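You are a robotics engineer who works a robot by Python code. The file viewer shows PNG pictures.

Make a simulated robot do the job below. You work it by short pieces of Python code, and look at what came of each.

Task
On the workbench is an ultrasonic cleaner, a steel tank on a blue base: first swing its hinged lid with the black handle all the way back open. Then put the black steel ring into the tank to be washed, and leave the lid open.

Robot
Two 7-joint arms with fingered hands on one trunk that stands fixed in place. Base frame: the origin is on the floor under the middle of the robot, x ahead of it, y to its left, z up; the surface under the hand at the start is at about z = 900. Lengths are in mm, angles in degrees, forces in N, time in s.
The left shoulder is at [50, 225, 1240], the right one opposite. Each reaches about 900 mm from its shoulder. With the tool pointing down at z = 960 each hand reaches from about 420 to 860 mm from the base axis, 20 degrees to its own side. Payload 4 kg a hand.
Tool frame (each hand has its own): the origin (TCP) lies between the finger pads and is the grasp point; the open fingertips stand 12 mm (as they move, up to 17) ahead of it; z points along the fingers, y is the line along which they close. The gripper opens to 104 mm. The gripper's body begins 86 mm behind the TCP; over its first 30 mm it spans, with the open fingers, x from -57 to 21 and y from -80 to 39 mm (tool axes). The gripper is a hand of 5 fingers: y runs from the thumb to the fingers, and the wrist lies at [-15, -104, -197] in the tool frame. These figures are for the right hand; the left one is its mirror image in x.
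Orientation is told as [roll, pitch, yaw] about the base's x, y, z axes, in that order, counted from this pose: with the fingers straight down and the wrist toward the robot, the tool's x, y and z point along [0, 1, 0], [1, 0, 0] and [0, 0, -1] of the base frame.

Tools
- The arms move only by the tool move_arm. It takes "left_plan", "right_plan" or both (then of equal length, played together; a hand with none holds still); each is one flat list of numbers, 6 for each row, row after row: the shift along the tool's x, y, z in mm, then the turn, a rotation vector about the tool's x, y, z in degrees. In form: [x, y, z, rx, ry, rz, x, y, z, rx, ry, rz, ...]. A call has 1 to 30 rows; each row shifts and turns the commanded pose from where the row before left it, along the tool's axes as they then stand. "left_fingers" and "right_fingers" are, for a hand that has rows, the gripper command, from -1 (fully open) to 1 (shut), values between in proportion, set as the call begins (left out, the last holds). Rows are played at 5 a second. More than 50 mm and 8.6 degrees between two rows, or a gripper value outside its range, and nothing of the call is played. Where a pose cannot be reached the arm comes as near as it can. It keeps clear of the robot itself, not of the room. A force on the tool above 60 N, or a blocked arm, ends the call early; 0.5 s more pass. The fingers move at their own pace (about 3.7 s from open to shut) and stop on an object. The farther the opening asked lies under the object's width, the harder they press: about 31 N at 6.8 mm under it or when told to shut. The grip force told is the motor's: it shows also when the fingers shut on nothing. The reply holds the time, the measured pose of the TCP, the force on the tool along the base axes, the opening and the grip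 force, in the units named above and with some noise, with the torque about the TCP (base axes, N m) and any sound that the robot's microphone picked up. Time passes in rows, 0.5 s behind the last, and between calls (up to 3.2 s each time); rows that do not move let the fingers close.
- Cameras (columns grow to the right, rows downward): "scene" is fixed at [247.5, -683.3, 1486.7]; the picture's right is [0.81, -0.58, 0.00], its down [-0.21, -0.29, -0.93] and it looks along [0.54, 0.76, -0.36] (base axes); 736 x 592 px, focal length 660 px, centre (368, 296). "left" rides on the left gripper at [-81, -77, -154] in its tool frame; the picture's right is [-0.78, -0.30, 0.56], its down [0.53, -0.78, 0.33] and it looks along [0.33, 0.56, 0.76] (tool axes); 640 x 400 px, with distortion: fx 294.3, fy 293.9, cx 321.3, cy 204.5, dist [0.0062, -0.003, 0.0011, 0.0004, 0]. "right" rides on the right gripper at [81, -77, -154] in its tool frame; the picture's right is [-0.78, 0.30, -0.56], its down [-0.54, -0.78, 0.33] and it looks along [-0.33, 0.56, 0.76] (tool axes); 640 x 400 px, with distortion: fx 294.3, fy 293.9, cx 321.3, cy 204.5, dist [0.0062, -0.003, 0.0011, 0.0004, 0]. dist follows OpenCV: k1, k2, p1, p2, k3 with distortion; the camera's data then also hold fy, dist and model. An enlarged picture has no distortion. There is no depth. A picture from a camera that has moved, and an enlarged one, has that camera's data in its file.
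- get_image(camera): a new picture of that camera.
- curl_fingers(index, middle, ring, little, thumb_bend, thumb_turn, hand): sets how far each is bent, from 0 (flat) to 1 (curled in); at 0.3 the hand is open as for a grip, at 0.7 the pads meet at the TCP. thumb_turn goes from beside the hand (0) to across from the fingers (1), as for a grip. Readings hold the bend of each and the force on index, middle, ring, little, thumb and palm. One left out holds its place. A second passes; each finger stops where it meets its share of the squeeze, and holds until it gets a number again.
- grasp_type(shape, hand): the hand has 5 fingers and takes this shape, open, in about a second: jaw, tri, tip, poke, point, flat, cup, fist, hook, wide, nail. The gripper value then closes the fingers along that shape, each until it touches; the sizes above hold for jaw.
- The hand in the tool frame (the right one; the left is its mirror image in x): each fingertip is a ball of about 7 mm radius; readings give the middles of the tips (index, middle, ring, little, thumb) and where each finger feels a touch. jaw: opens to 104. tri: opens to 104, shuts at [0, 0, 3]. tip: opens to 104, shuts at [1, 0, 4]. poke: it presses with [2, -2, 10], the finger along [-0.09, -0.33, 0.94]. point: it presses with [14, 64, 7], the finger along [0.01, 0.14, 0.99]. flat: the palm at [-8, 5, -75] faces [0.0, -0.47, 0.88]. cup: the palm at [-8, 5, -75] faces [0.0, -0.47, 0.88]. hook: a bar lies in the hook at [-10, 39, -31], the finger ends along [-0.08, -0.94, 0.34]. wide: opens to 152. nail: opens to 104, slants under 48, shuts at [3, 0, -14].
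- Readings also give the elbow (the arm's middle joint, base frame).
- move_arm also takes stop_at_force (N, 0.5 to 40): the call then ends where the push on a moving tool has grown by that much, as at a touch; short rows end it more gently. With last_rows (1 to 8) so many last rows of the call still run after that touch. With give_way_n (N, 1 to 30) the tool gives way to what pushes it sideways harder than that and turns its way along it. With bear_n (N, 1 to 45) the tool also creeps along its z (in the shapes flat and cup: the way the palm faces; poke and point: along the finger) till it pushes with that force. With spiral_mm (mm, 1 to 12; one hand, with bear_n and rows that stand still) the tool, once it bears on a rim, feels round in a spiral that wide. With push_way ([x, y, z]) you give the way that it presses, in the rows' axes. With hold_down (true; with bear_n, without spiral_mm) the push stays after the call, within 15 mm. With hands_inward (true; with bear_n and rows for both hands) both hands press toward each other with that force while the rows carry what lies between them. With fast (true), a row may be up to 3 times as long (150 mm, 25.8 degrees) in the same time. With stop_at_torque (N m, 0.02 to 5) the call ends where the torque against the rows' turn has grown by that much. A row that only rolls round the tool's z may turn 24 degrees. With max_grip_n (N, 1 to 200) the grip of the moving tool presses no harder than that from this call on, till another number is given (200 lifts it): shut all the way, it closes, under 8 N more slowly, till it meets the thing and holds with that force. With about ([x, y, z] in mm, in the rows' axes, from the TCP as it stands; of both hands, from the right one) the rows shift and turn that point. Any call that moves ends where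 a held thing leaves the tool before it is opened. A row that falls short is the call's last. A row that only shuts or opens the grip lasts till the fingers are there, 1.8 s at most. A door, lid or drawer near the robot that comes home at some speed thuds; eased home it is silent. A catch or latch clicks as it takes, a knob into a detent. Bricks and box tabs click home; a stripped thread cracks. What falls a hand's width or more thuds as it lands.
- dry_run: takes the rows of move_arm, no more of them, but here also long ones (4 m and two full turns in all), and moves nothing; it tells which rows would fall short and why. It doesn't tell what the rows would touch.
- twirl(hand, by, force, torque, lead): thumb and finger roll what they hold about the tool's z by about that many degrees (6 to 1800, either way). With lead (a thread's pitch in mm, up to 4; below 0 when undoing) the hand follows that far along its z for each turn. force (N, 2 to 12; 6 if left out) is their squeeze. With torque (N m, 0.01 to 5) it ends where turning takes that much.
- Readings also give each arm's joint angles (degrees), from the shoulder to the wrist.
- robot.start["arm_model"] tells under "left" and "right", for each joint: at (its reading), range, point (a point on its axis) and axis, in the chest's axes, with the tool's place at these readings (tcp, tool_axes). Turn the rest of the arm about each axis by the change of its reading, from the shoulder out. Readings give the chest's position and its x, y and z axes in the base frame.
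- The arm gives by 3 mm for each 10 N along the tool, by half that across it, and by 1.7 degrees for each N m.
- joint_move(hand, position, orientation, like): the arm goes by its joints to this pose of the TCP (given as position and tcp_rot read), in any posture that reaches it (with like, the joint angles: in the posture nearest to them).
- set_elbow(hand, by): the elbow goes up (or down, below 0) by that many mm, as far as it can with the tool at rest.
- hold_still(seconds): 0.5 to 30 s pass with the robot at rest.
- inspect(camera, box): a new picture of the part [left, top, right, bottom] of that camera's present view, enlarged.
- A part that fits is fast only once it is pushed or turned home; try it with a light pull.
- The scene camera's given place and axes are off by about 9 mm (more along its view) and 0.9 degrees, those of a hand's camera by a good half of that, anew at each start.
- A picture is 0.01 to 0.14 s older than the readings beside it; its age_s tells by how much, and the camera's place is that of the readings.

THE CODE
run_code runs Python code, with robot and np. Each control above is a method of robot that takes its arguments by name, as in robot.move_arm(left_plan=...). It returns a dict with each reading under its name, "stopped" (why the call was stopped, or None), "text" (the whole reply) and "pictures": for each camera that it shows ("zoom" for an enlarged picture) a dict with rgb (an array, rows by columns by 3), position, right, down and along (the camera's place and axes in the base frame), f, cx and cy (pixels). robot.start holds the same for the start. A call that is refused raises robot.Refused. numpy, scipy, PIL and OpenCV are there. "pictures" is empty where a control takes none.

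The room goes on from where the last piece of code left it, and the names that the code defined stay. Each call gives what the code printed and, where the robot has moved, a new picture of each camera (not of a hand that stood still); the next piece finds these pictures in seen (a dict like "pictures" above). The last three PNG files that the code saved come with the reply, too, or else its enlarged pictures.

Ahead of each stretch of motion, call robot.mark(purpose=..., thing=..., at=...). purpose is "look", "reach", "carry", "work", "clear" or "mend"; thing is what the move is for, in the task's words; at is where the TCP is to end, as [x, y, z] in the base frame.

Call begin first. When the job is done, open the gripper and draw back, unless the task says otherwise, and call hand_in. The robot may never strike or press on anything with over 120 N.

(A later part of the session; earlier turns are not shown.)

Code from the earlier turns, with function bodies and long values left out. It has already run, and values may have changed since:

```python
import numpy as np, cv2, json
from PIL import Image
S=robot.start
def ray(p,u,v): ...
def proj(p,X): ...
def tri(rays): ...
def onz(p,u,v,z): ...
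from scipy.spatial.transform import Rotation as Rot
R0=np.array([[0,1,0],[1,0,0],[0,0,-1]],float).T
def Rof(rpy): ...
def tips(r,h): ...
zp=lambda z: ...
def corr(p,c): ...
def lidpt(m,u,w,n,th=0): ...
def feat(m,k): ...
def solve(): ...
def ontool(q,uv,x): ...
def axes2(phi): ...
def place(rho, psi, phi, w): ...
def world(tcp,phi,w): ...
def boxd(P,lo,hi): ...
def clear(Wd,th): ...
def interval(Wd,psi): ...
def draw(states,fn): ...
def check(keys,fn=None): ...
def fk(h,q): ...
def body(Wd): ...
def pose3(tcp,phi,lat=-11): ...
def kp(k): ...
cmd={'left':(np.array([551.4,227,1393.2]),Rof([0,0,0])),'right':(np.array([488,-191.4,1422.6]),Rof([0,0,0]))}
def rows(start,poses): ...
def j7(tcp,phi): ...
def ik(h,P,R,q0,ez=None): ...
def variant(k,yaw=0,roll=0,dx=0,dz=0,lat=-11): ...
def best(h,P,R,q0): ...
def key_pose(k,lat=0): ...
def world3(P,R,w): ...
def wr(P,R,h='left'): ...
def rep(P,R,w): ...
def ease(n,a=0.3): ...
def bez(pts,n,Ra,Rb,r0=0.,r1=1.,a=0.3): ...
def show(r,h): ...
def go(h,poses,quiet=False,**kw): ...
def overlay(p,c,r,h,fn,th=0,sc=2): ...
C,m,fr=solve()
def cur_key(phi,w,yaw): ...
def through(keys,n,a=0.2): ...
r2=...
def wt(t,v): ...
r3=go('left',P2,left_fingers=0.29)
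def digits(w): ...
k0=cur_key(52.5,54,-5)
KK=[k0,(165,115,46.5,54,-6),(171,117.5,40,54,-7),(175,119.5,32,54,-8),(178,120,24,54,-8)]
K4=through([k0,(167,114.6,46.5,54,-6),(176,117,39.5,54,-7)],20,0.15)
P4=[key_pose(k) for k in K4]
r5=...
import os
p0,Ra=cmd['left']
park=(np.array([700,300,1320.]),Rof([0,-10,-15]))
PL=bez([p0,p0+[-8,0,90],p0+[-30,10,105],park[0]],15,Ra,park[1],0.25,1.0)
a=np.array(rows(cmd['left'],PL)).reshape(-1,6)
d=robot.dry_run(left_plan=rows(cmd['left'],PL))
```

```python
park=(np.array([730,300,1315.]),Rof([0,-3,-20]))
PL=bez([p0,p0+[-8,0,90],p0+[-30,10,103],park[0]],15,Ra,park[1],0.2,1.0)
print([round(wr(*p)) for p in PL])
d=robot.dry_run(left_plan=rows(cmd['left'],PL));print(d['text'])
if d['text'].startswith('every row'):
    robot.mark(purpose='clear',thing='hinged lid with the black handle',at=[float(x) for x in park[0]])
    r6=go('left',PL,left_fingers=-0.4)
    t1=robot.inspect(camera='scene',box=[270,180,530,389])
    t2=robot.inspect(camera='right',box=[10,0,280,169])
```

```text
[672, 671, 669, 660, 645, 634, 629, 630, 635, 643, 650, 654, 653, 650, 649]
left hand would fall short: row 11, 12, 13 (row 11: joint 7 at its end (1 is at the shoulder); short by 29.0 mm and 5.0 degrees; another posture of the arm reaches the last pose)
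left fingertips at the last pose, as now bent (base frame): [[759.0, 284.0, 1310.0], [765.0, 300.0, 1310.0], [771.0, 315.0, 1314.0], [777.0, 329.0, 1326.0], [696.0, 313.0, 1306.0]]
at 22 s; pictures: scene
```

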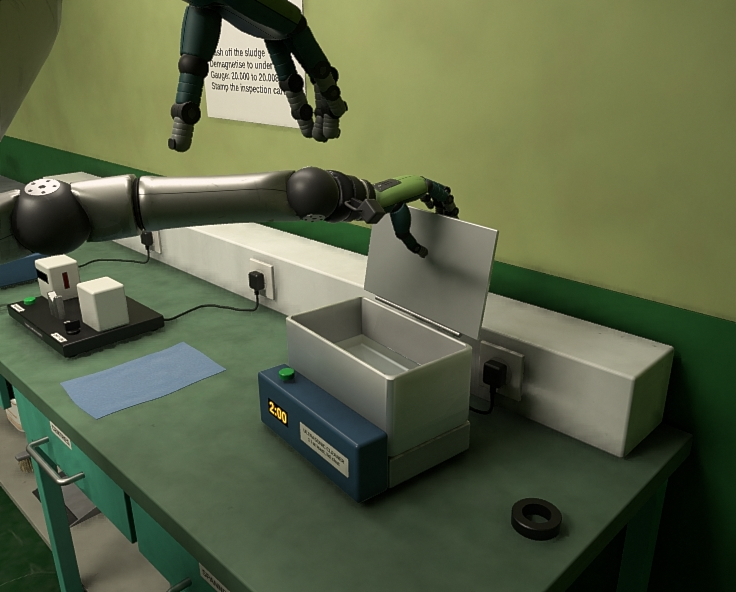

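```python
def campix(P,R,X,h='left'):
    p=S['pictures'][h];Rs=Rof(S[h+'_tcp_rot']);M=R@Rs.T
    q=dict(p);q['position']=P+M@(p['position']-np.array(S[h+'_position']))
    for k in('right','down','along'):q[k]=M@p[k]
    return proj(q,X),q['position']
for pos,rpy in [([710,290,1315],[0,-5,-8]),([710,280,1315],[-8,-5,0]),([710,280,1315],[-8,-5,-8]),([700,300,1320],[0,-10,-15])]:
    pk=(np.array(pos,float),Rof(rpy));PL=bez([p0,p0+[-8,0,90],p0+[-30,10,103],pk[0]],15,Ra,pk[1],0.2,1.0)
    print(pos,rpy,robot.dry_run(left_plan=rows(cmd['left'],PL))['text'].split('\n')[0],campix(*pk,[790,0,950]))
```

```text
[710, 290, 1315] [0, -5, -8] every row is in reach (array([593.8, 166.9]), array([ 609.3,  221.1, 1461.5]))
[710, 280, 1315] [-8, -5, 0] every row is in reach (array([575.7, 213.4]), array([ 619. ,  220. , 1471.4]))
[710, 280, 1315] [-8, -5, -8] every row is in reach (array([548. , 199.5]), array([ 611.5,  233.2, 1471.4]))
[700, 300, 1320] [0, -10, -15] every row is in reach (array([579.7, 171. ]), array([ 579.6,  247.1, 1458.1]))
at 22 s; pictures: scene
```

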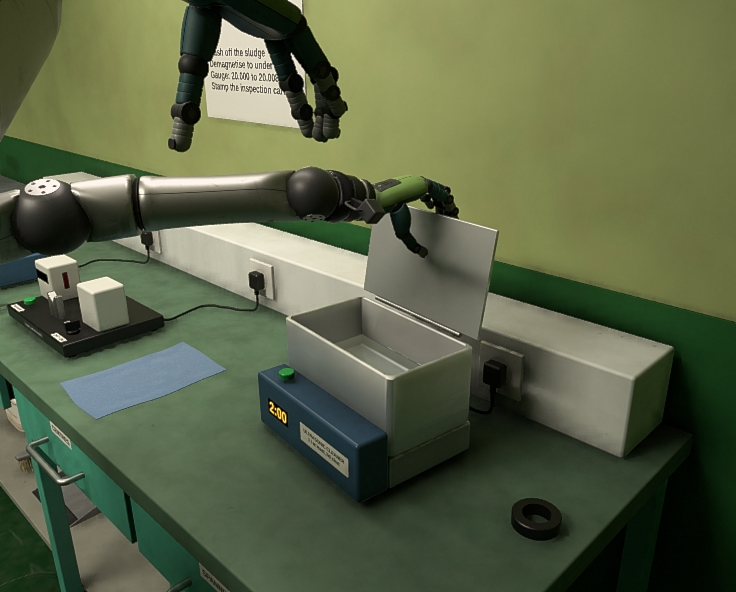

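```python
park=(np.array([710,280,1315.]),Rof([-8,-5,-6]))
PL=bez([p0,p0+[-8,0,90],p0+[-30,10,103],park[0]],15,Ra,park[1],0.2,1.0)
d=robot.dry_run(left_plan=rows(cmd['left'],PL));print(d['text'])
if d['text'].startswith('every row'):
    robot.mark(purpose='clear',thing='hinged lid with the black handle',at=[float(x) for x in park[0]])
    r6=go('left',PL,left_fingers=-0.4)
    t1=robot.inspect(camera='scene',box=[270,180,530,389])
    t2=robot.inspect(camera='right',box=[10,0,280,169])
    t3=robot.inspect(camera='left',box=[400,80,640,280])
```

```text
every row is in reach
left fingertips at the last pose, as now bent (base frame): [[743.0, 271.0, 1312.0], [745.0, 288.0, 1309.0], [746.0, 304.0, 1311.0], [749.0, 321.0, 1321.0], [674.0, 284.0, 1305.0]]
stopped: None
clock: 25.4
left_position: [709.6, 282.1, 1312.3]
left_tcp_rot: [-8.2, -5.5, -6.0]
left_ft_force: [0.4, -0.1, 0.8]
left_ft_torque: [-0.02, 0.01, 0.02]
left_width: 106.4
left_finger_force: 0.1
left_shape: wide
left_bend: [0.3, 0.29, 0.29, 0.3, 0.34, 0.97]
left_finger forces: [0.1, 0.0, 0.0, 0.0, 0.0, 0.0]
left_fingertips: [[-6.0, 59.9, 1.9], [11.6, 60.9, 3.4], [28.2, 61.1, -1.2], [43.4, 56.9, -18.9], [0.8, -60.6, 1.1]]
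left_joint angles: [116.9, 39.6, -93.5, 59.8, -83.2, 69.1, -161.8]
left_elbow: [300.4, 432.2, 1370.6]
left joints allow a turn about the tool's z of: [0.0, -90.0]
aim [ 710.  280. 1315.] [-8. -5. -6.]
at 25 s; pictures: scene, left, 069_zoom.png, 070_zoom.png, 071_zoom.png
```

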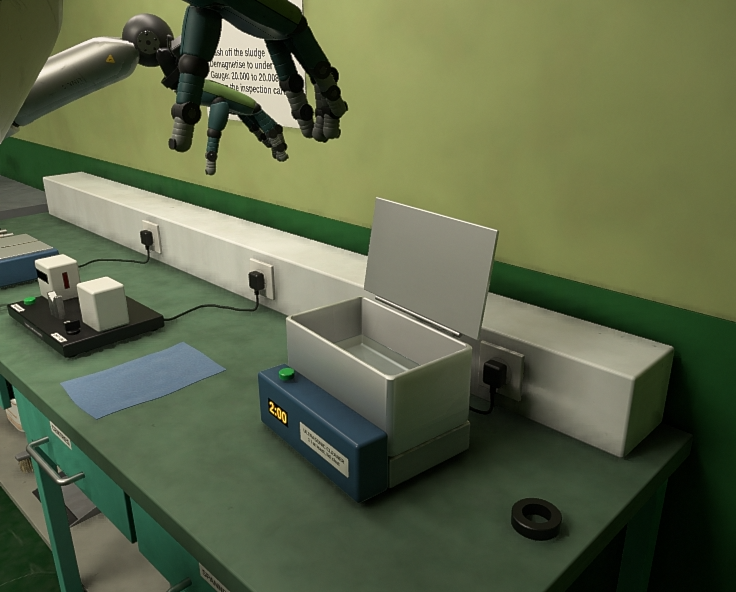

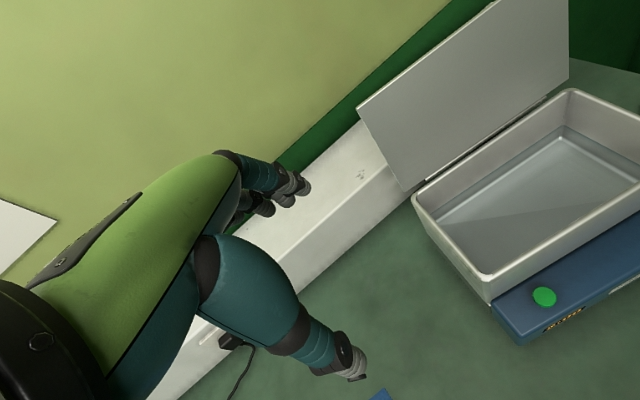

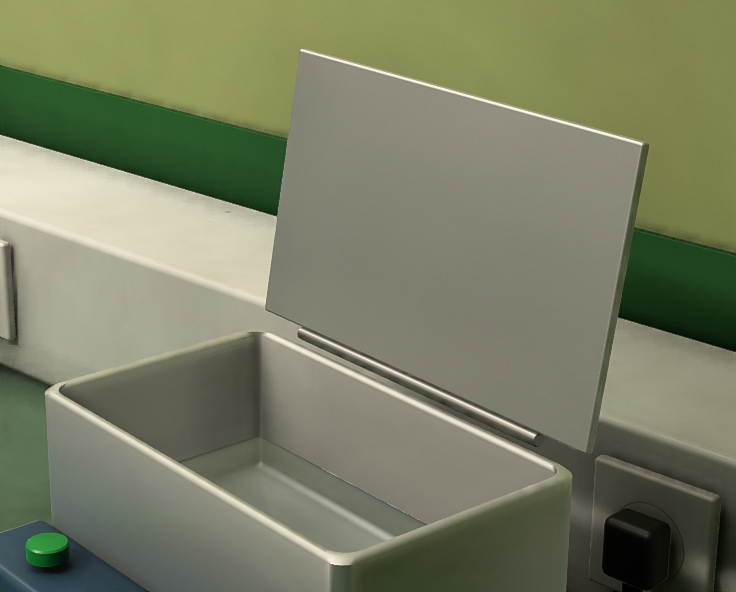

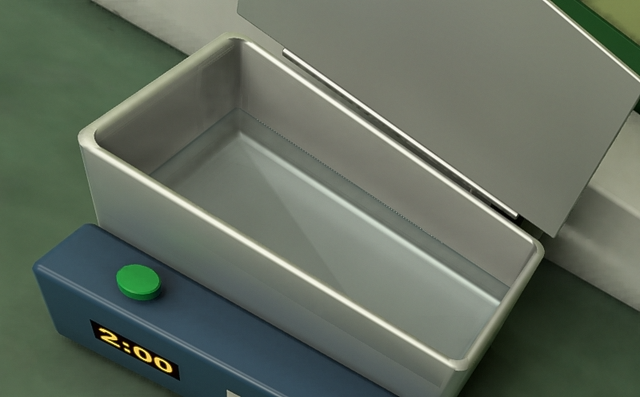

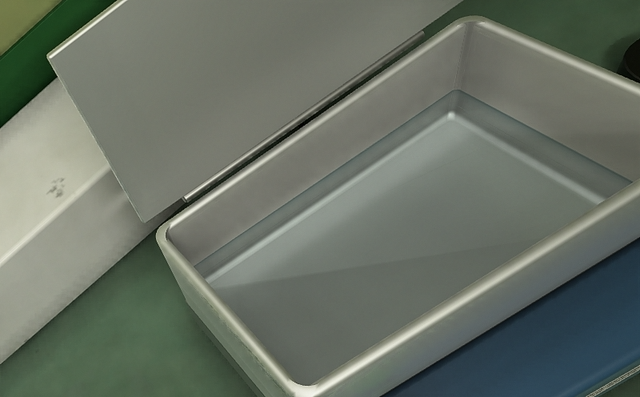

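```python
qs,qr,ql=corr(zp(t1),C['s']),corr(zp(t2),C['r']),corr(zp(t3),C['l'])
Rz=Rot.from_euler('z',m[3],degrees=True).as_matrix();loc=lambda X:np.r_[((X-m[:3])@Rz)[:2],X[2]]
for n,rs in [('water BL',[ray(qs,259,436),ray(qr,239,109)]),('floor BL',[ray(qs,261,463),ray(qr,241,133)]),('rim BL',[ray(qs,258,334),ray(qr,238,39),ray(ql,165,231)]),('rim FL',[ray(qs,57,388),ray(qr,92,138),ray(ql,303,390)]),('rim BR',[ray(qs,558,469),ray(qr,538,243),ray(ql,470,20)]),('rim FR',[ray(qs,341,556),ray(qr,459,361)])]:
    X,e=tri(rs);print(n,X,loc(X),e)
print(loc(onz(ql,451,117,985)),loc(onz(ql,458,90,1005)))
overlay(zp(t1),'s',None,'left','o1.png',th=100,sc=1)
```

```text
water BL [ 855.4  178.  1009.1] [ -13.8  125.  1009.1] [0.2, 0.2]
floor BL [849.6 170.6 993.9] [-19.9 117.8 993.9] [2.1, 2.1]
rim BL [ 856.2  178.2 1078.4] [ -13.   125.2 1078.4] [1.2, 1.6, 2.2]
rim FL [ 713.   174.3 1079.1] [-156.3  126.4 1079.1] [0.4, 0.4, 0.3]
rim BR [ 865.8  -72.9 1081.4] [ -12.6 -126.1 1081.4] [1.4, 1.6, 0.8]
rim FR [ 722.3  -77.8 1077.8] [-156.1 -125.8 1077.8] [0.5, 0.5]
[ -17.5 -122.2  985. ] [ -11.5 -131.2 1005. ]
at 25 s; pictures: o1.png
```

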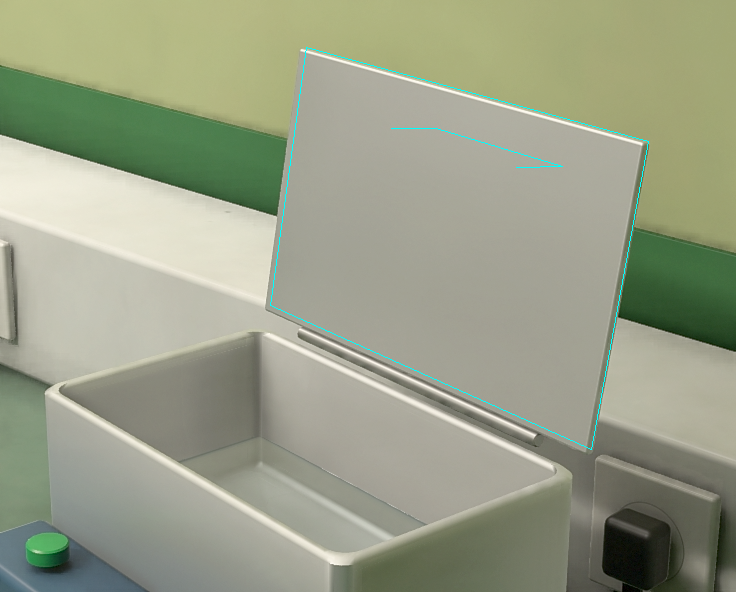

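```python
def hand3(w):
    h=w/2+7;e=(w-54)/50
    ch=[([(13,31,-77),(10,45+1*e,-35),(7,42+11*e,-10),(6,h,3.5)],[11,10,8.5,7.5]),
        ([(-8,33,-75.5),(-10,54+9*e,-38),(-11,44+21*e,-11),(-11,h,3.8)],[11,10,8.5,7.5]),
        ([(-28,31,-77),(-28,46+10*e,-42),(-28,44+15*e,-15),(-28,h+1,0)],[11,9.5,8.5,7.5]),
        ([(-47,21,-81),(-45,34+4*e,-49),(-44,37+12*e,-29),(-43,h+1,-13-6*e)],[11,9,8,7]),
        ([(6,-35,-95),(5,-41-2*e,-72),(3,-43-4*e,-49),(1,-43-11*e,-16),(0,-h-1,2.6)],[15,17,12.5,11,8.5])]
    for x in(-42,-18,6):ch.append(([(x,22,-83),(x,-15,-101),(x,-60,-126)],[15,17,18]))
    ch.append(([(-15,-71,-150),(-15,-104,-197)],[38,42]));ch.append(([(20,-77,-154),(60,-80,-158)],[12,12]));ch.append(([(85,-84,-164),(86,-85,-165)],[30,30]))
    out=[]
    for p,r in ch:
        p=np.array(p,float);t=np.linspace(0,len(p)-1,5*len(p));out.append(np.c_[tuple(np.interp(t,range(len(p)),c) for c in list(p.T)+[r])])
    return np.vstack(out)
def Rg(yaw,beta,pitch): # beta>0 leans the wrist to the index side, pitch>0 leans it back
    return Rot.from_euler('z',yaw,degrees=True).as_matrix()@Rot.from_euler('y',-pitch,degrees=True).as_matrix()@Rot.from_euler('x',-beta,degrees=True).as_matrix()@R0
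def tankclear(P,R,Hs):
    X=Hs[:,:3]@R.T+P;L=(X-m[:3])@Rz;x=L[:,0]+85;y=L[:,1];z=X[:,2]
    def bd(lo,hi):
        Q=np.c_[x,y,z];q=np.maximum(np.array(lo)-Q,Q-np.array(hi));return (np.linalg.norm(np.maximum(q,0),axis=1)+np.minimum(q.max(1),0)-Hs[:,3]).min()
    return np.array([bd((-77,-131,900),(-70,131,1080)),bd((70,-131,900),(77,131,1080)),bd((-77,-131,900),(77,-124,1080)),bd((-77,124,900),(77,131,1080))])
def tankP(x,y,z):return np.r_[(m[:3]+Rz@[x-85,y,0])[:2],z]
Hs=hand3(76);ringP=np.array([831,-250.3,914.])
for beta in(-10,-5,0,5,10,15,20):
    for pitch in np.arange(0,8,.5):
        wy=min((wr(ringP,Rg(y,beta,pitch),'right'),y) for y in range(-40,41,2))
        if wy[0]<=678:break
    out=[]
    for yaw in range(-60,91,15):
        R=Rg(yaw+2,beta,pitch)
        c=[(tankclear(tankP(x,y,993),R,Hs).min(),x,y) for x in range(-24,25,2) for y in range(-70,31,10) if wr(tankP(x,y,993),R,'right')<=676 and wr(tankP(x,y,1120),R,'right')<=678]
        if c:b=max(c);out.append(f'{yaw}:{b[0]:.0f}({b[1]},{b[2]})')
    print(beta,pitch,wy[1],' '.join(out))
```

```text
-10 1.0 -26 -45:-8(-6,-60) -30:3(6,-40) -15:6(2,-40) 0:6(-4,20) 15:7(-6,-10) 30:2(-16,-40)
-5 2.5 -18 -45:-8(-20,-60) -30:3(-2,-50) -15:8(0,-20) 0:6(-2,10) 15:6(-4,-10) 30:8(-6,-40) 45:-2(-24,-60)
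0 3.5 -10 -30:2(-14,-50) -15:9(0,-50) 0:5(0,-10) 15:5(-2,-60) 30:6(-4,-10) 45:5(-12,-50)
5 4.0 0 -30:-4(-22,-60) -15:7(-4,-50) 0:5(0,-60) 15:5(0,-20) 30:5(-2,-60) 45:6(-4,-60) 60:-0(-20,-60)
10 3.5 8 -15:1(-12,-60) 0:5(0,-70) 15:4(0,-20) 30:4(0,-20) 45:5(-2,-50) 60:7(-8,-60)
15 2.5 16 -15:-8(-22,-70) 0:6(-2,-60) 15:4(2,-70) 30:3(2,-30) 45:5(0,-20) 60:8(0,-60) 75:-2(-18,-50)
20 0.0 26 0:-1(-12,-70) 15:5(0,-50) 30:4(2,-30) 45:4(2,-30) 60:6(4,-60) 75:4(-4,-60)
at 25 s; pictures: none, as the robot has not moved
```

```python
RG=Rg(-19,-6,2.5)
ringC=np.array([fr['ring'][0],fr['ring'][1],914.]);G=ringC-RG@[-2.5,0,0];G[2]=914
hov=G+[-4,0,55]
p0,Ra=cmd['right']
PR=bez([p0,p0+[150,-45,-110],hov+[-20,0,170],hov],21,Ra,RG,0,0.9)
a=np.array(rows(cmd['right'],PR)).reshape(-1,6);print(np.linalg.norm(a[:,:3],axis=1).max(),np.linalg.norm(a[:,3:],axis=1).max(),wr(G,RG,'right'),min(tankclear(*p,hand3(90)).min() for p in PR+[(G,RG)]))
RT=Rg(-13,-6,2.5)
more=[(G,RG),(G+[-30,0,210],RG),(tankP(0,-35,1130),RT),(tankP(0,-35,990),RT)]
d=robot.dry_run(right_plan=rows(cmd['right'],PR+more));print(d['text'])
if d['text'].startswith('every row'):
    robot.mark(purpose='reach',thing='black steel ring',at=[float(x) for x in G])
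    r7=go('right',PR,right_fingers=1-2*84/104)
    u1=robot.inspect(camera='scene',box=[440,400,640,561]);u2=robot.inspect(camera='right',box=[200,130,480,380])
    def ringover(p,c,r,fn,ctr=None):
        ctr=fr['ring'] if ctr is None else ctr
        q=corr(p,C[c]);sc=2;im=cv2.resize(p['rgb'],None,fx=sc,fy=sc,interpolation=cv2.INTER_CUBIC);im=(255*(im/255.)**0.65).astype(np.uint8)
        I=lambda X:tuple(int(round(a*sc)) for a in proj(q,X))
        for t in tips(r,'right'):cv2.circle(im,I(t),int(sc*7*q['f']/((t-q['position'])@q['along'])),(255,0,0),1)
        for rad in(31,18.5):
            cv2.polylines(im,[np.array([I(ctr+rad*np.array([np.cos(a),np.sin(a),0])) for a in np.linspace(0,6.283,50)])],True,(0,255,255),1)
        Image.fromarray(im).save(fn)
    ringover(zp(u1),'s',r7,'o1.png');ringover(zp(u2),'r',r7,'o2.png')
```

```text
35.081556272602484 1.9907206412407248 677.7825698059079 41.9051768771872
every row is in reach
right fingertips at the last pose, as now bent (base frame): [[848.0, 9.0, 991.0], [846.0, -8.0, 988.0], [842.0, -24.0, 990.0], [835.0, -40.0, 1007.0], [733.0, 30.0, 986.0]]
stopped: None
clock: 30.0
right_position: [827.6, -246.1, 969.7]
right_tcp_rot: [6.0, -2.7, -18.9]
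right_ft_force: [-0.2, 0.1, -0.1]
right_ft_torque: [-0.03, 0.0, 0.03]
right_width: 82.4
right_finger_force: 0.2
right_shape: jaw
right_bend: [0.38, 0.38, 0.38, 0.38, 0.39, 0.98]
right_finger forces: [0.0, 0.1, 0.0, 0.0, 0.1, 0.1]
right_fingertips: [[6.1, 47.7, 3.4], [-11.0, 48.0, 4.5], [-27.9, 49.6, -0.2], [-43.3, 50.2, -14.5], [0.8, -50.6, 3.7]]
right_joint angles: [87.4, 16.6, -106.6, 32.0, 79.7, -44.1, 47.3]
right_elbow: [390.3, -305.2, 1216.0]
right joints allow a turn about the tool's z of: [20.0, -30.0]
aim [ 827.8 -247.9  969. ] [  6.   -2.5 -19. ]
at 30 s; pictures: scene, right, o1.png, o2.png
```

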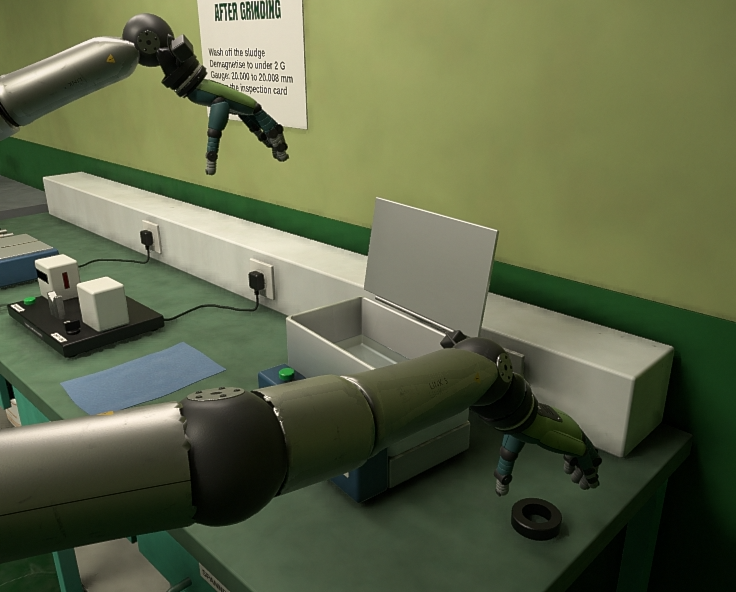

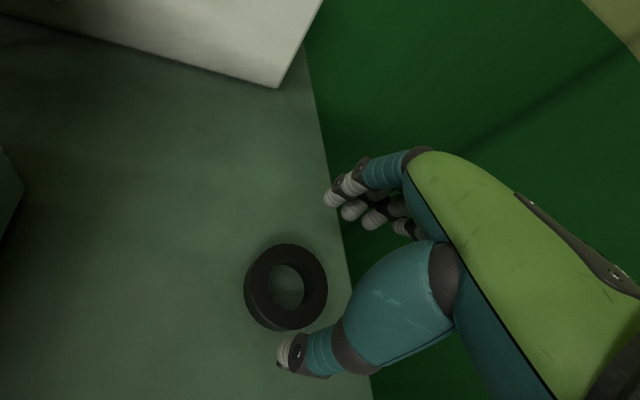

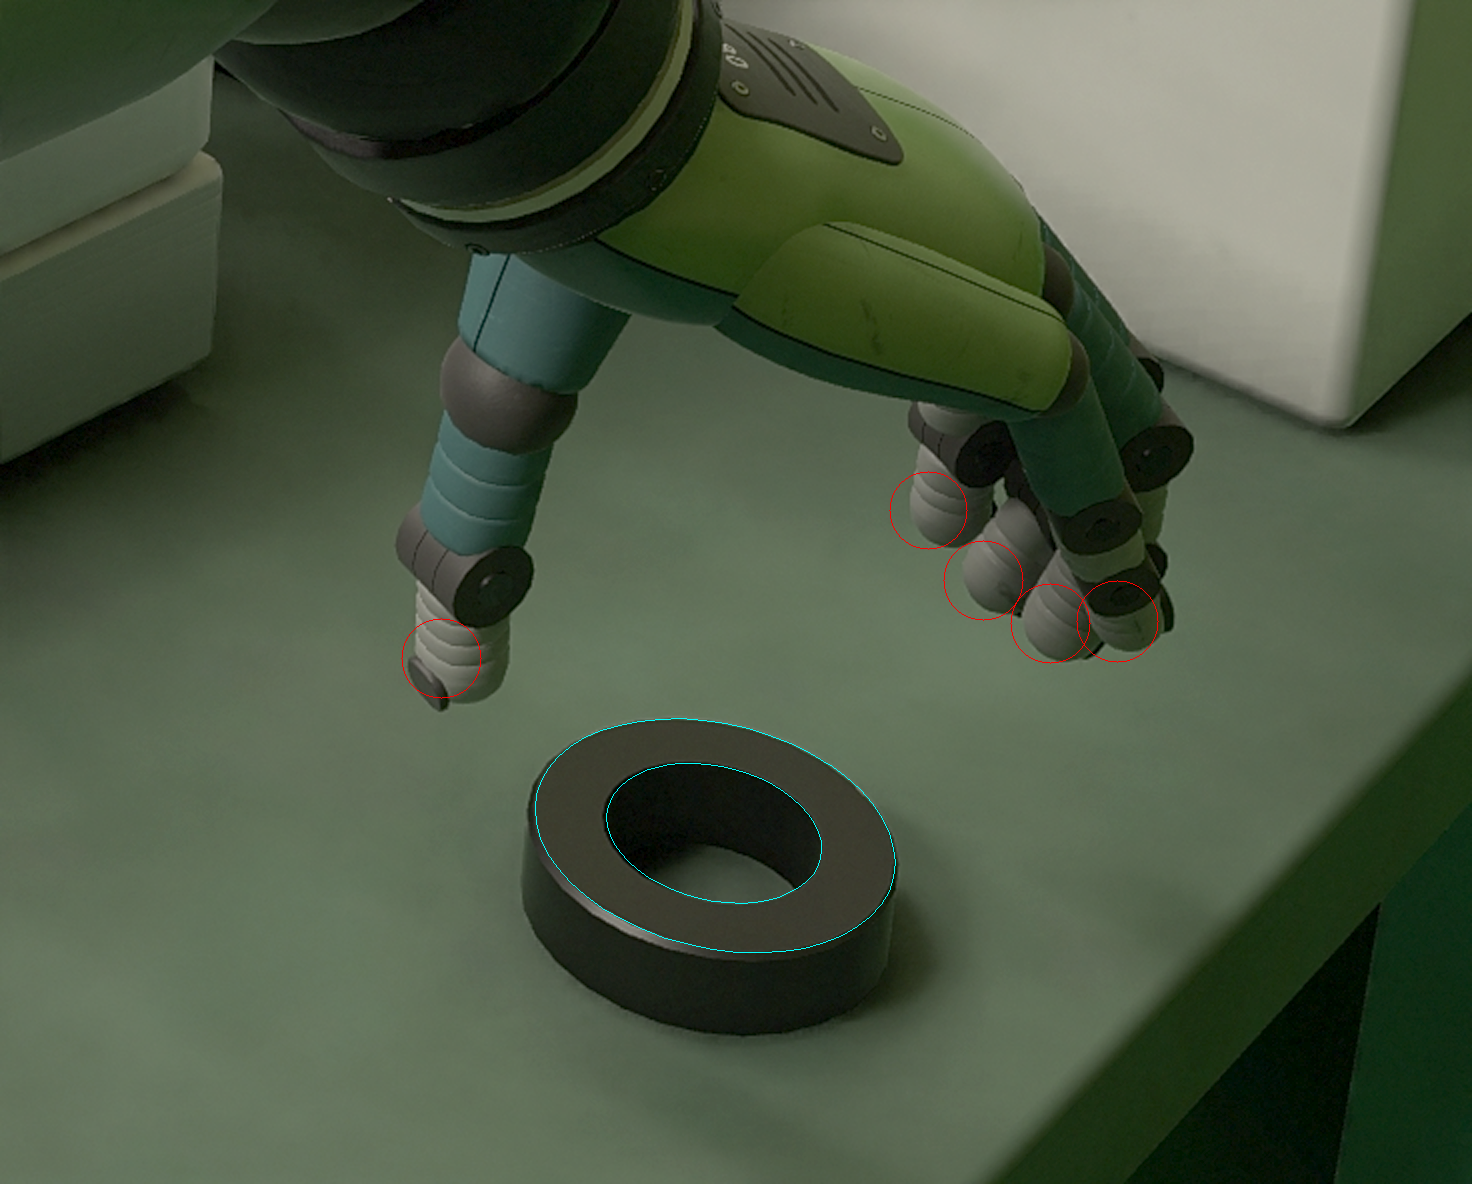

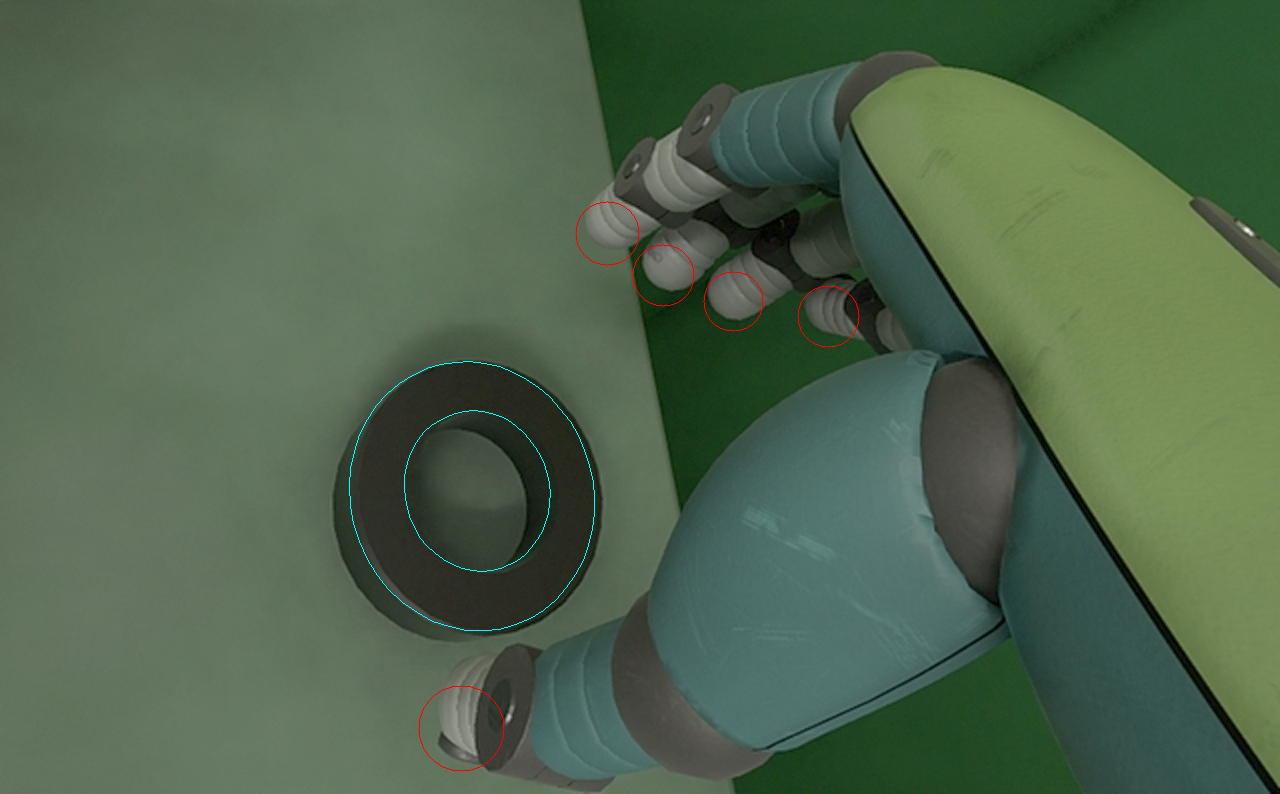

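```python
G=G+[-1.5,1,0];G[2]=914.2
p0,Ra=cmd['right']
robot.mark(purpose='reach',thing='black steel ring',at=[float(x) for x in G])
r8=go('right',bez([p0,G+[0,0,25],G],13,Ra,RG,a=0.25),stop_at_force=4)
if abs(r8['right_position'][2]-914.2)<3:
    r9=go('right',[cmd['right']]*5,right_fingers=1-2*54/104,max_grip_n=24)
    u1=robot.inspect(camera='scene',box=[460,440,620,569]);u2=robot.inspect(camera='right',box=[200,130,480,380])
```

```text
stopped: None
clock: 32.9
right_position: [830.5, -246.4, 914.6]
right_tcp_rot: [6.0, -2.7, -18.9]
right_ft_force: [-0.6, 0.6, 0.1]
right_ft_torque: [0.03, 0.0, 0.01]
right_width: 82.4
right_finger_force: 0.0
right_shape: jaw
right_bend: [0.38, 0.38, 0.38, 0.38, 0.39, 0.98]
right_finger forces: [0.1, 0.1, 0.0, 0.0, 0.0, 0.0]
right_fingertips: [[6.1, 47.7, 3.4], [-11.0, 48.0, 4.5], [-27.9, 49.6, -0.2], [-43.3, 50.2, -14.5], [0.8, -50.6, 3.7]]
right_joint angles: [80.8, 11.6, -103.7, 21.3, 80.3, -39.7, 42.0]
right_elbow: [391.4, -275.4, 1176.0]
right joints allow a turn about the tool's z of: [10.0, -20.0]
aim [ 830.3 -246.9  914.2] [  6.   -2.5 -19. ]
stopped: None
clock: 35.0
right_position: [830.6, -246.5, 914.6]
right_tcp_rot: [6.0, -2.7, -18.9]
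right_ft_force: [-0.1, -0.5, 0.3]
right_mean force: [0.2, -0.11, 0.19]
right_ft_torque: [-0.02, -0.02, 0.01]
right_width: 54.2
right_finger_force: 5.3
right_shape: jaw
right_bend: [0.49, 0.47, 0.52, 0.53, 0.5, 1.0]
right_finger forces: [3.7, 2.4, 0.6, 0.0, 6.8, 0.0]
right_fingertips: [[6.6, 34.1, 3.6], [-10.7, 36.7, 4.7], [-27.6, 31.3, -0.4], [-43.4, 30.9, -11.7], [-0.8, -34.7, 2.7]]
right_touch: [[5.0, 30.4, 3.4], [-10.7, 31.1, 3.6], [-24.5, 26.6, 1.0], -, [-0.3, -29.5, 2.9]]
right_joint angles: [80.8, 11.6, -103.7, 21.2, 80.3, -39.7, 42.0]
right_elbow: [391.4, -275.4, 1176.0]
right joints allow a turn about the tool's z of: [10.0, -20.0]
aim [ 830.3 -246.9  914.2] [  6.   -2.5 -19. ]
at 35 s; pictures: scene, right, 080_zoom.png, 081_zoom.png
```

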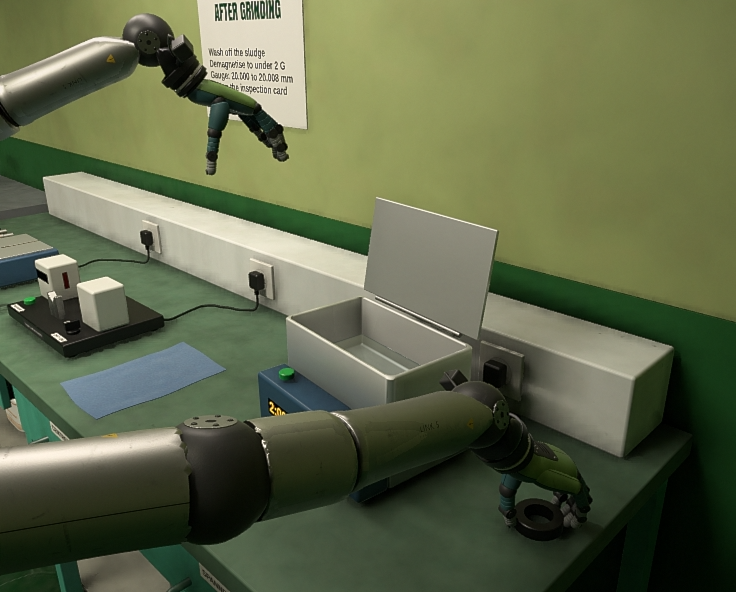

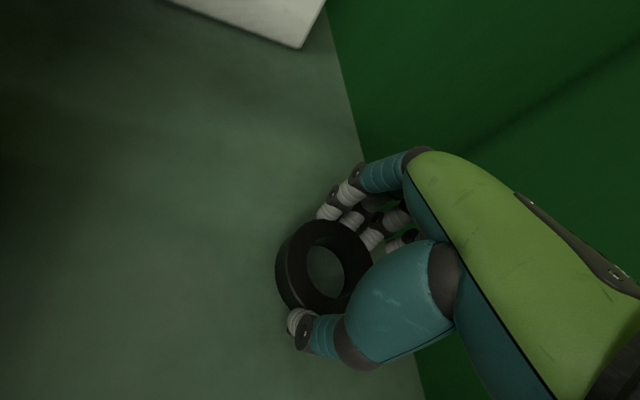

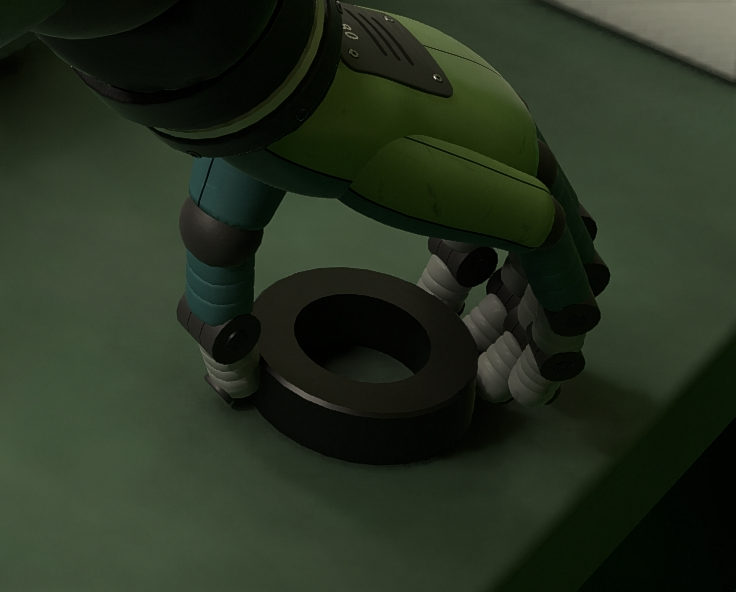

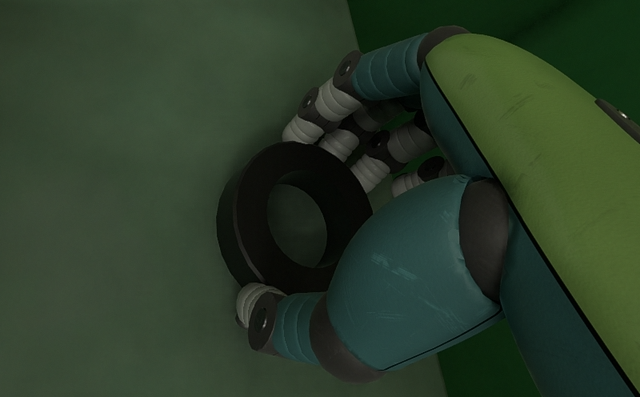

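```python
Hs=hand3(58)
rc=np.array([-6,1,0])+RG.T@[0,0,-6.5]
Hr=np.vstack([Hs,[np.r_[rc+RG.T@[23*np.cos(a),23*np.sin(a),0],11] for a in np.linspace(0,6.28,16)]])
def lidclear(P,R,Hs):
    X=Hs[:,:3]@R.T+P;L=(X-m[:3]-[0,0,m[11]])@Rz;t=np.radians(100)
    Q=np.c_[-L[:,0]*np.cos(t)+L[:,2]*np.sin(t),L[:,1],L[:,0]*np.sin(t)+L[:,2]*np.cos(t)]
    q=np.maximum(np.array([-4,-135,-4])-Q,Q-np.array([166,135,2]));return (np.linalg.norm(np.maximum(q,0),axis=1)-Hs[:,3]).min()
A=tankP(0,-30,1100);print(A)
PC=bez([G,G+[0,0,120],G+[-70,10,270],A+[-15,-50,75],A+[0,0,60],A],21,RG,RT,0.1,0.9)
print([(round(tankclear(*p,Hr).min()),round(lidclear(*p,Hr)),round(wr(*p,'right'))) for p in PC])
PC=[cmd['right']]*2+PC
d=robot.dry_run(right_plan=rows(cmd['right'],PC+[(tankP(0,-30,990),RT)]));print(d['text'])
if d['text'].startswith('every row') and min(min(tankclear(*p,Hr).min(),lidclear(*p,Hr)) for p in PC)>14:
    robot.mark(purpose='carry',thing='black steel ring',at=[float(x) for x in tankP(0,-30,994)])
    r10=go('right',PC,right_fingers=1-2*47/104,max_grip_n=18)
    u1=robot.inspect(camera='scene',box=[270,220,520,421]);u2=robot.inspect(camera='left',box=[400,30,640,280])
```

```text
[ 789.9   20.6 1100. ]
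[(41, 100, 675), (43, 101, 673), (49, 105, 669), (60, 110, 663), (75, 116, 656), (94, 123, 649), (113, 130, 642), (108, 125, 636), (92, 113, 631), (76, 102, 628), (63, 91, 627), (53, 75, 628), (51, 62, 632), (56, 56, 637), (57, 53, 643), (56, 50, 652), (58, 45, 660), (47, 40, 666), (37, 36, 668), (31, 33, 667), (29, 33, 667)]
every row is in reach
right fingertips at the last pose, as now bent (base frame): [[825.0, 20.0, 988.0], [824.0, 3.0, 987.0], [814.0, -13.0, 989.0], [810.0, -28.0, 999.0], [756.0, 30.0, 986.0]]
stopped: None
clock: 40.1
right_position: [790.6, 22.1, 1100.2]
right_tcp_rot: [5.9, -2.7, -13.0]
right_ft_force: [-1.3, 0.2, -3.5]
right_ft_torque: [0.0, -0.01, -0.01]
right_width: 51.0
right_finger_force: 17.9
right_shape: jaw
right_bend: [0.5, 0.48, 0.53, 0.54, 0.52, 1.0]
right_finger forces: [9.6, 4.9, 2.3, 0.0, 16.0, 0.1]
right_fingertips: [[6.9, 33.5, 4.1], [-11.4, 35.6, 4.5], [-27.7, 30.7, 0.3], [-43.4, 30.9, -11.7], [0.9, -34.1, 3.4]]
right_touch: [[4.1, 29.6, 3.9], [-10.6, 30.7, 3.5], [-24.0, 26.3, -0.5], -, [-0.5, -29.5, 2.6]]
right_joint angles: [96.9, -6.4, -98.5, 30.4, 72.3, -62.5, 58.2]
right_elbow: [394.6, -167.5, 1276.3]
right joints allow a turn about the tool's z of: [10.0, -50.0]
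aim [ 789.9   20.6 1100. ] [  6.   -2.5 -13. ]
at 40 s; pictures: scene, right, 085_zoom.png, 086_zoom.png
```

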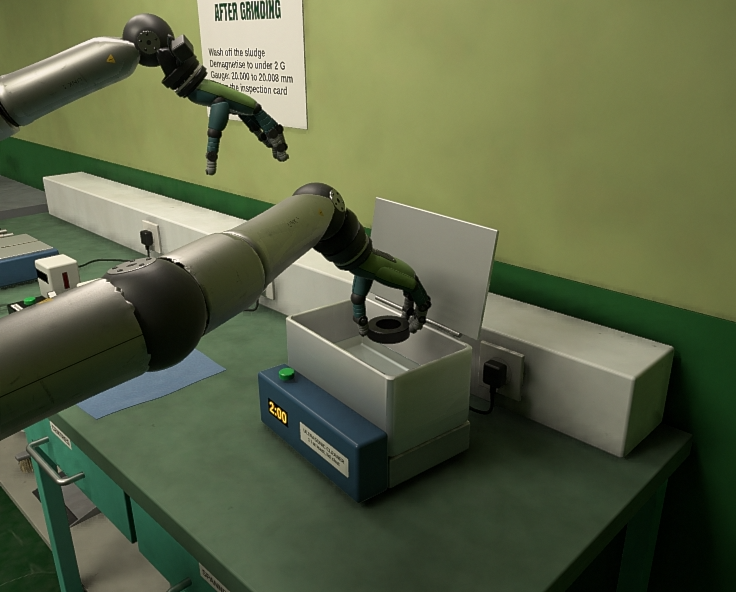

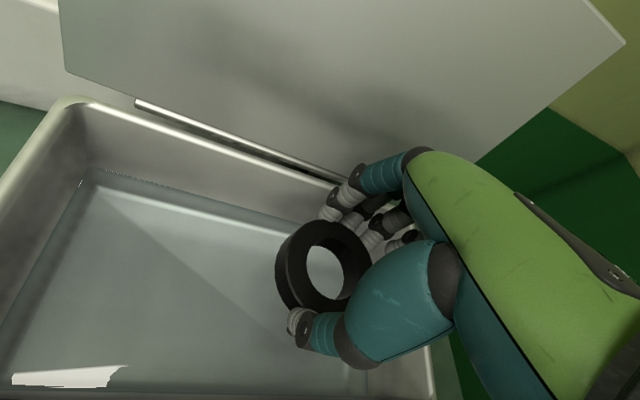

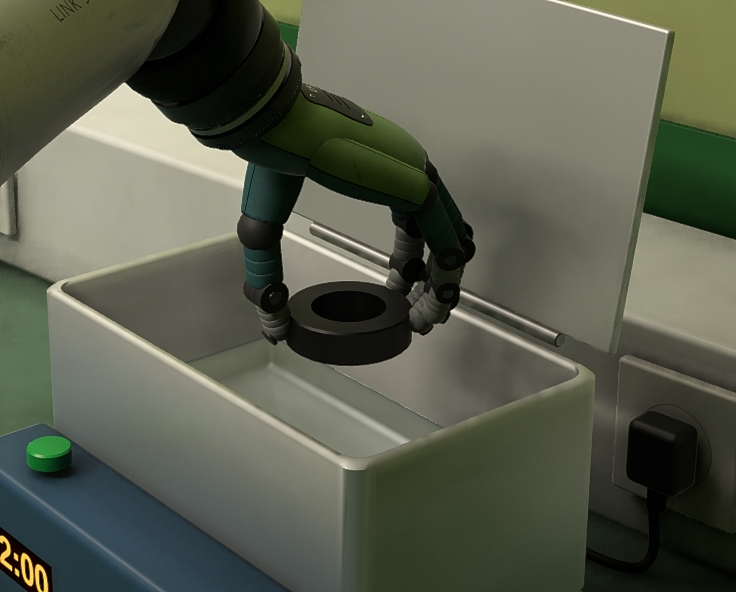

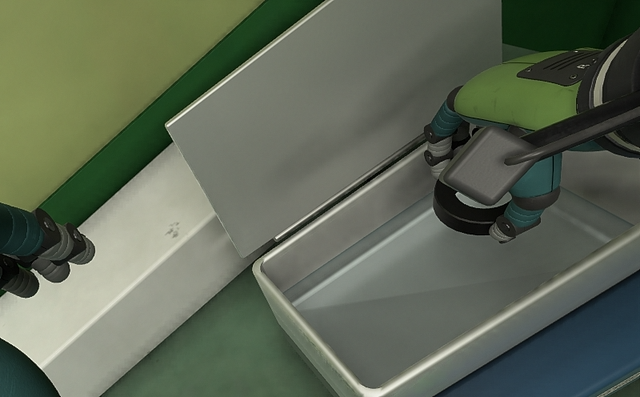

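```python
u3=robot.inspect(camera='right',box=[0,70,500,400])
def tankover(p,c,fn,sc=2):
    q=corr(p,C[c]);im=cv2.resize(p['rgb'],None,fx=sc,fy=sc,interpolation=cv2.INTER_CUBIC)
    I=lambda X:tuple(int(round(a*sc)) for a in proj(q,X))
    for z,col in((1080,(0,255,255)),(1009,(0,0,255)),(980,(255,0,0))):
        cv2.polylines(im,[np.array([I(tankP(x,y,z)) for x,y in[(-70,-124),(70,-124),(70,124),(-70,124)]])],True,col,1)
    Image.fromarray(im).save(fn)
tankover(zp(u3),'r','o1.png');tankover(zp(u1),'s','o2.png');tankover(zp(u2),'l','o3.png')
for x in(-2,0,2,4):print(x,[np.round(tankclear(tankP(x,-30,z),RT,hand3(w))[:2],1) for w in(54,70) for z in(994,984)])
```

```text
-2 [array([ 7. , 16.1]), array([-1.6, 16.1]), array([ 7. , 12.9]), array([-1.6, 12.9])]
0 [array([ 7.9, 14.1]), array([-1.1, 14.1]), array([ 7.9, 10.9]), array([-1.1, 10.9])]
2 [array([ 8.9, 12.1]), array([-0.3, 12.1]), array([8.9, 8.9]), array([-0.3,  8.9])]
4 [array([ 9.7, 10.1]), array([ 0.7, 10.1]), array([9.7, 6.9]), array([0.7, 6.9])]
at 40 s; pictures: o1.png, o2.png, o3.png
```

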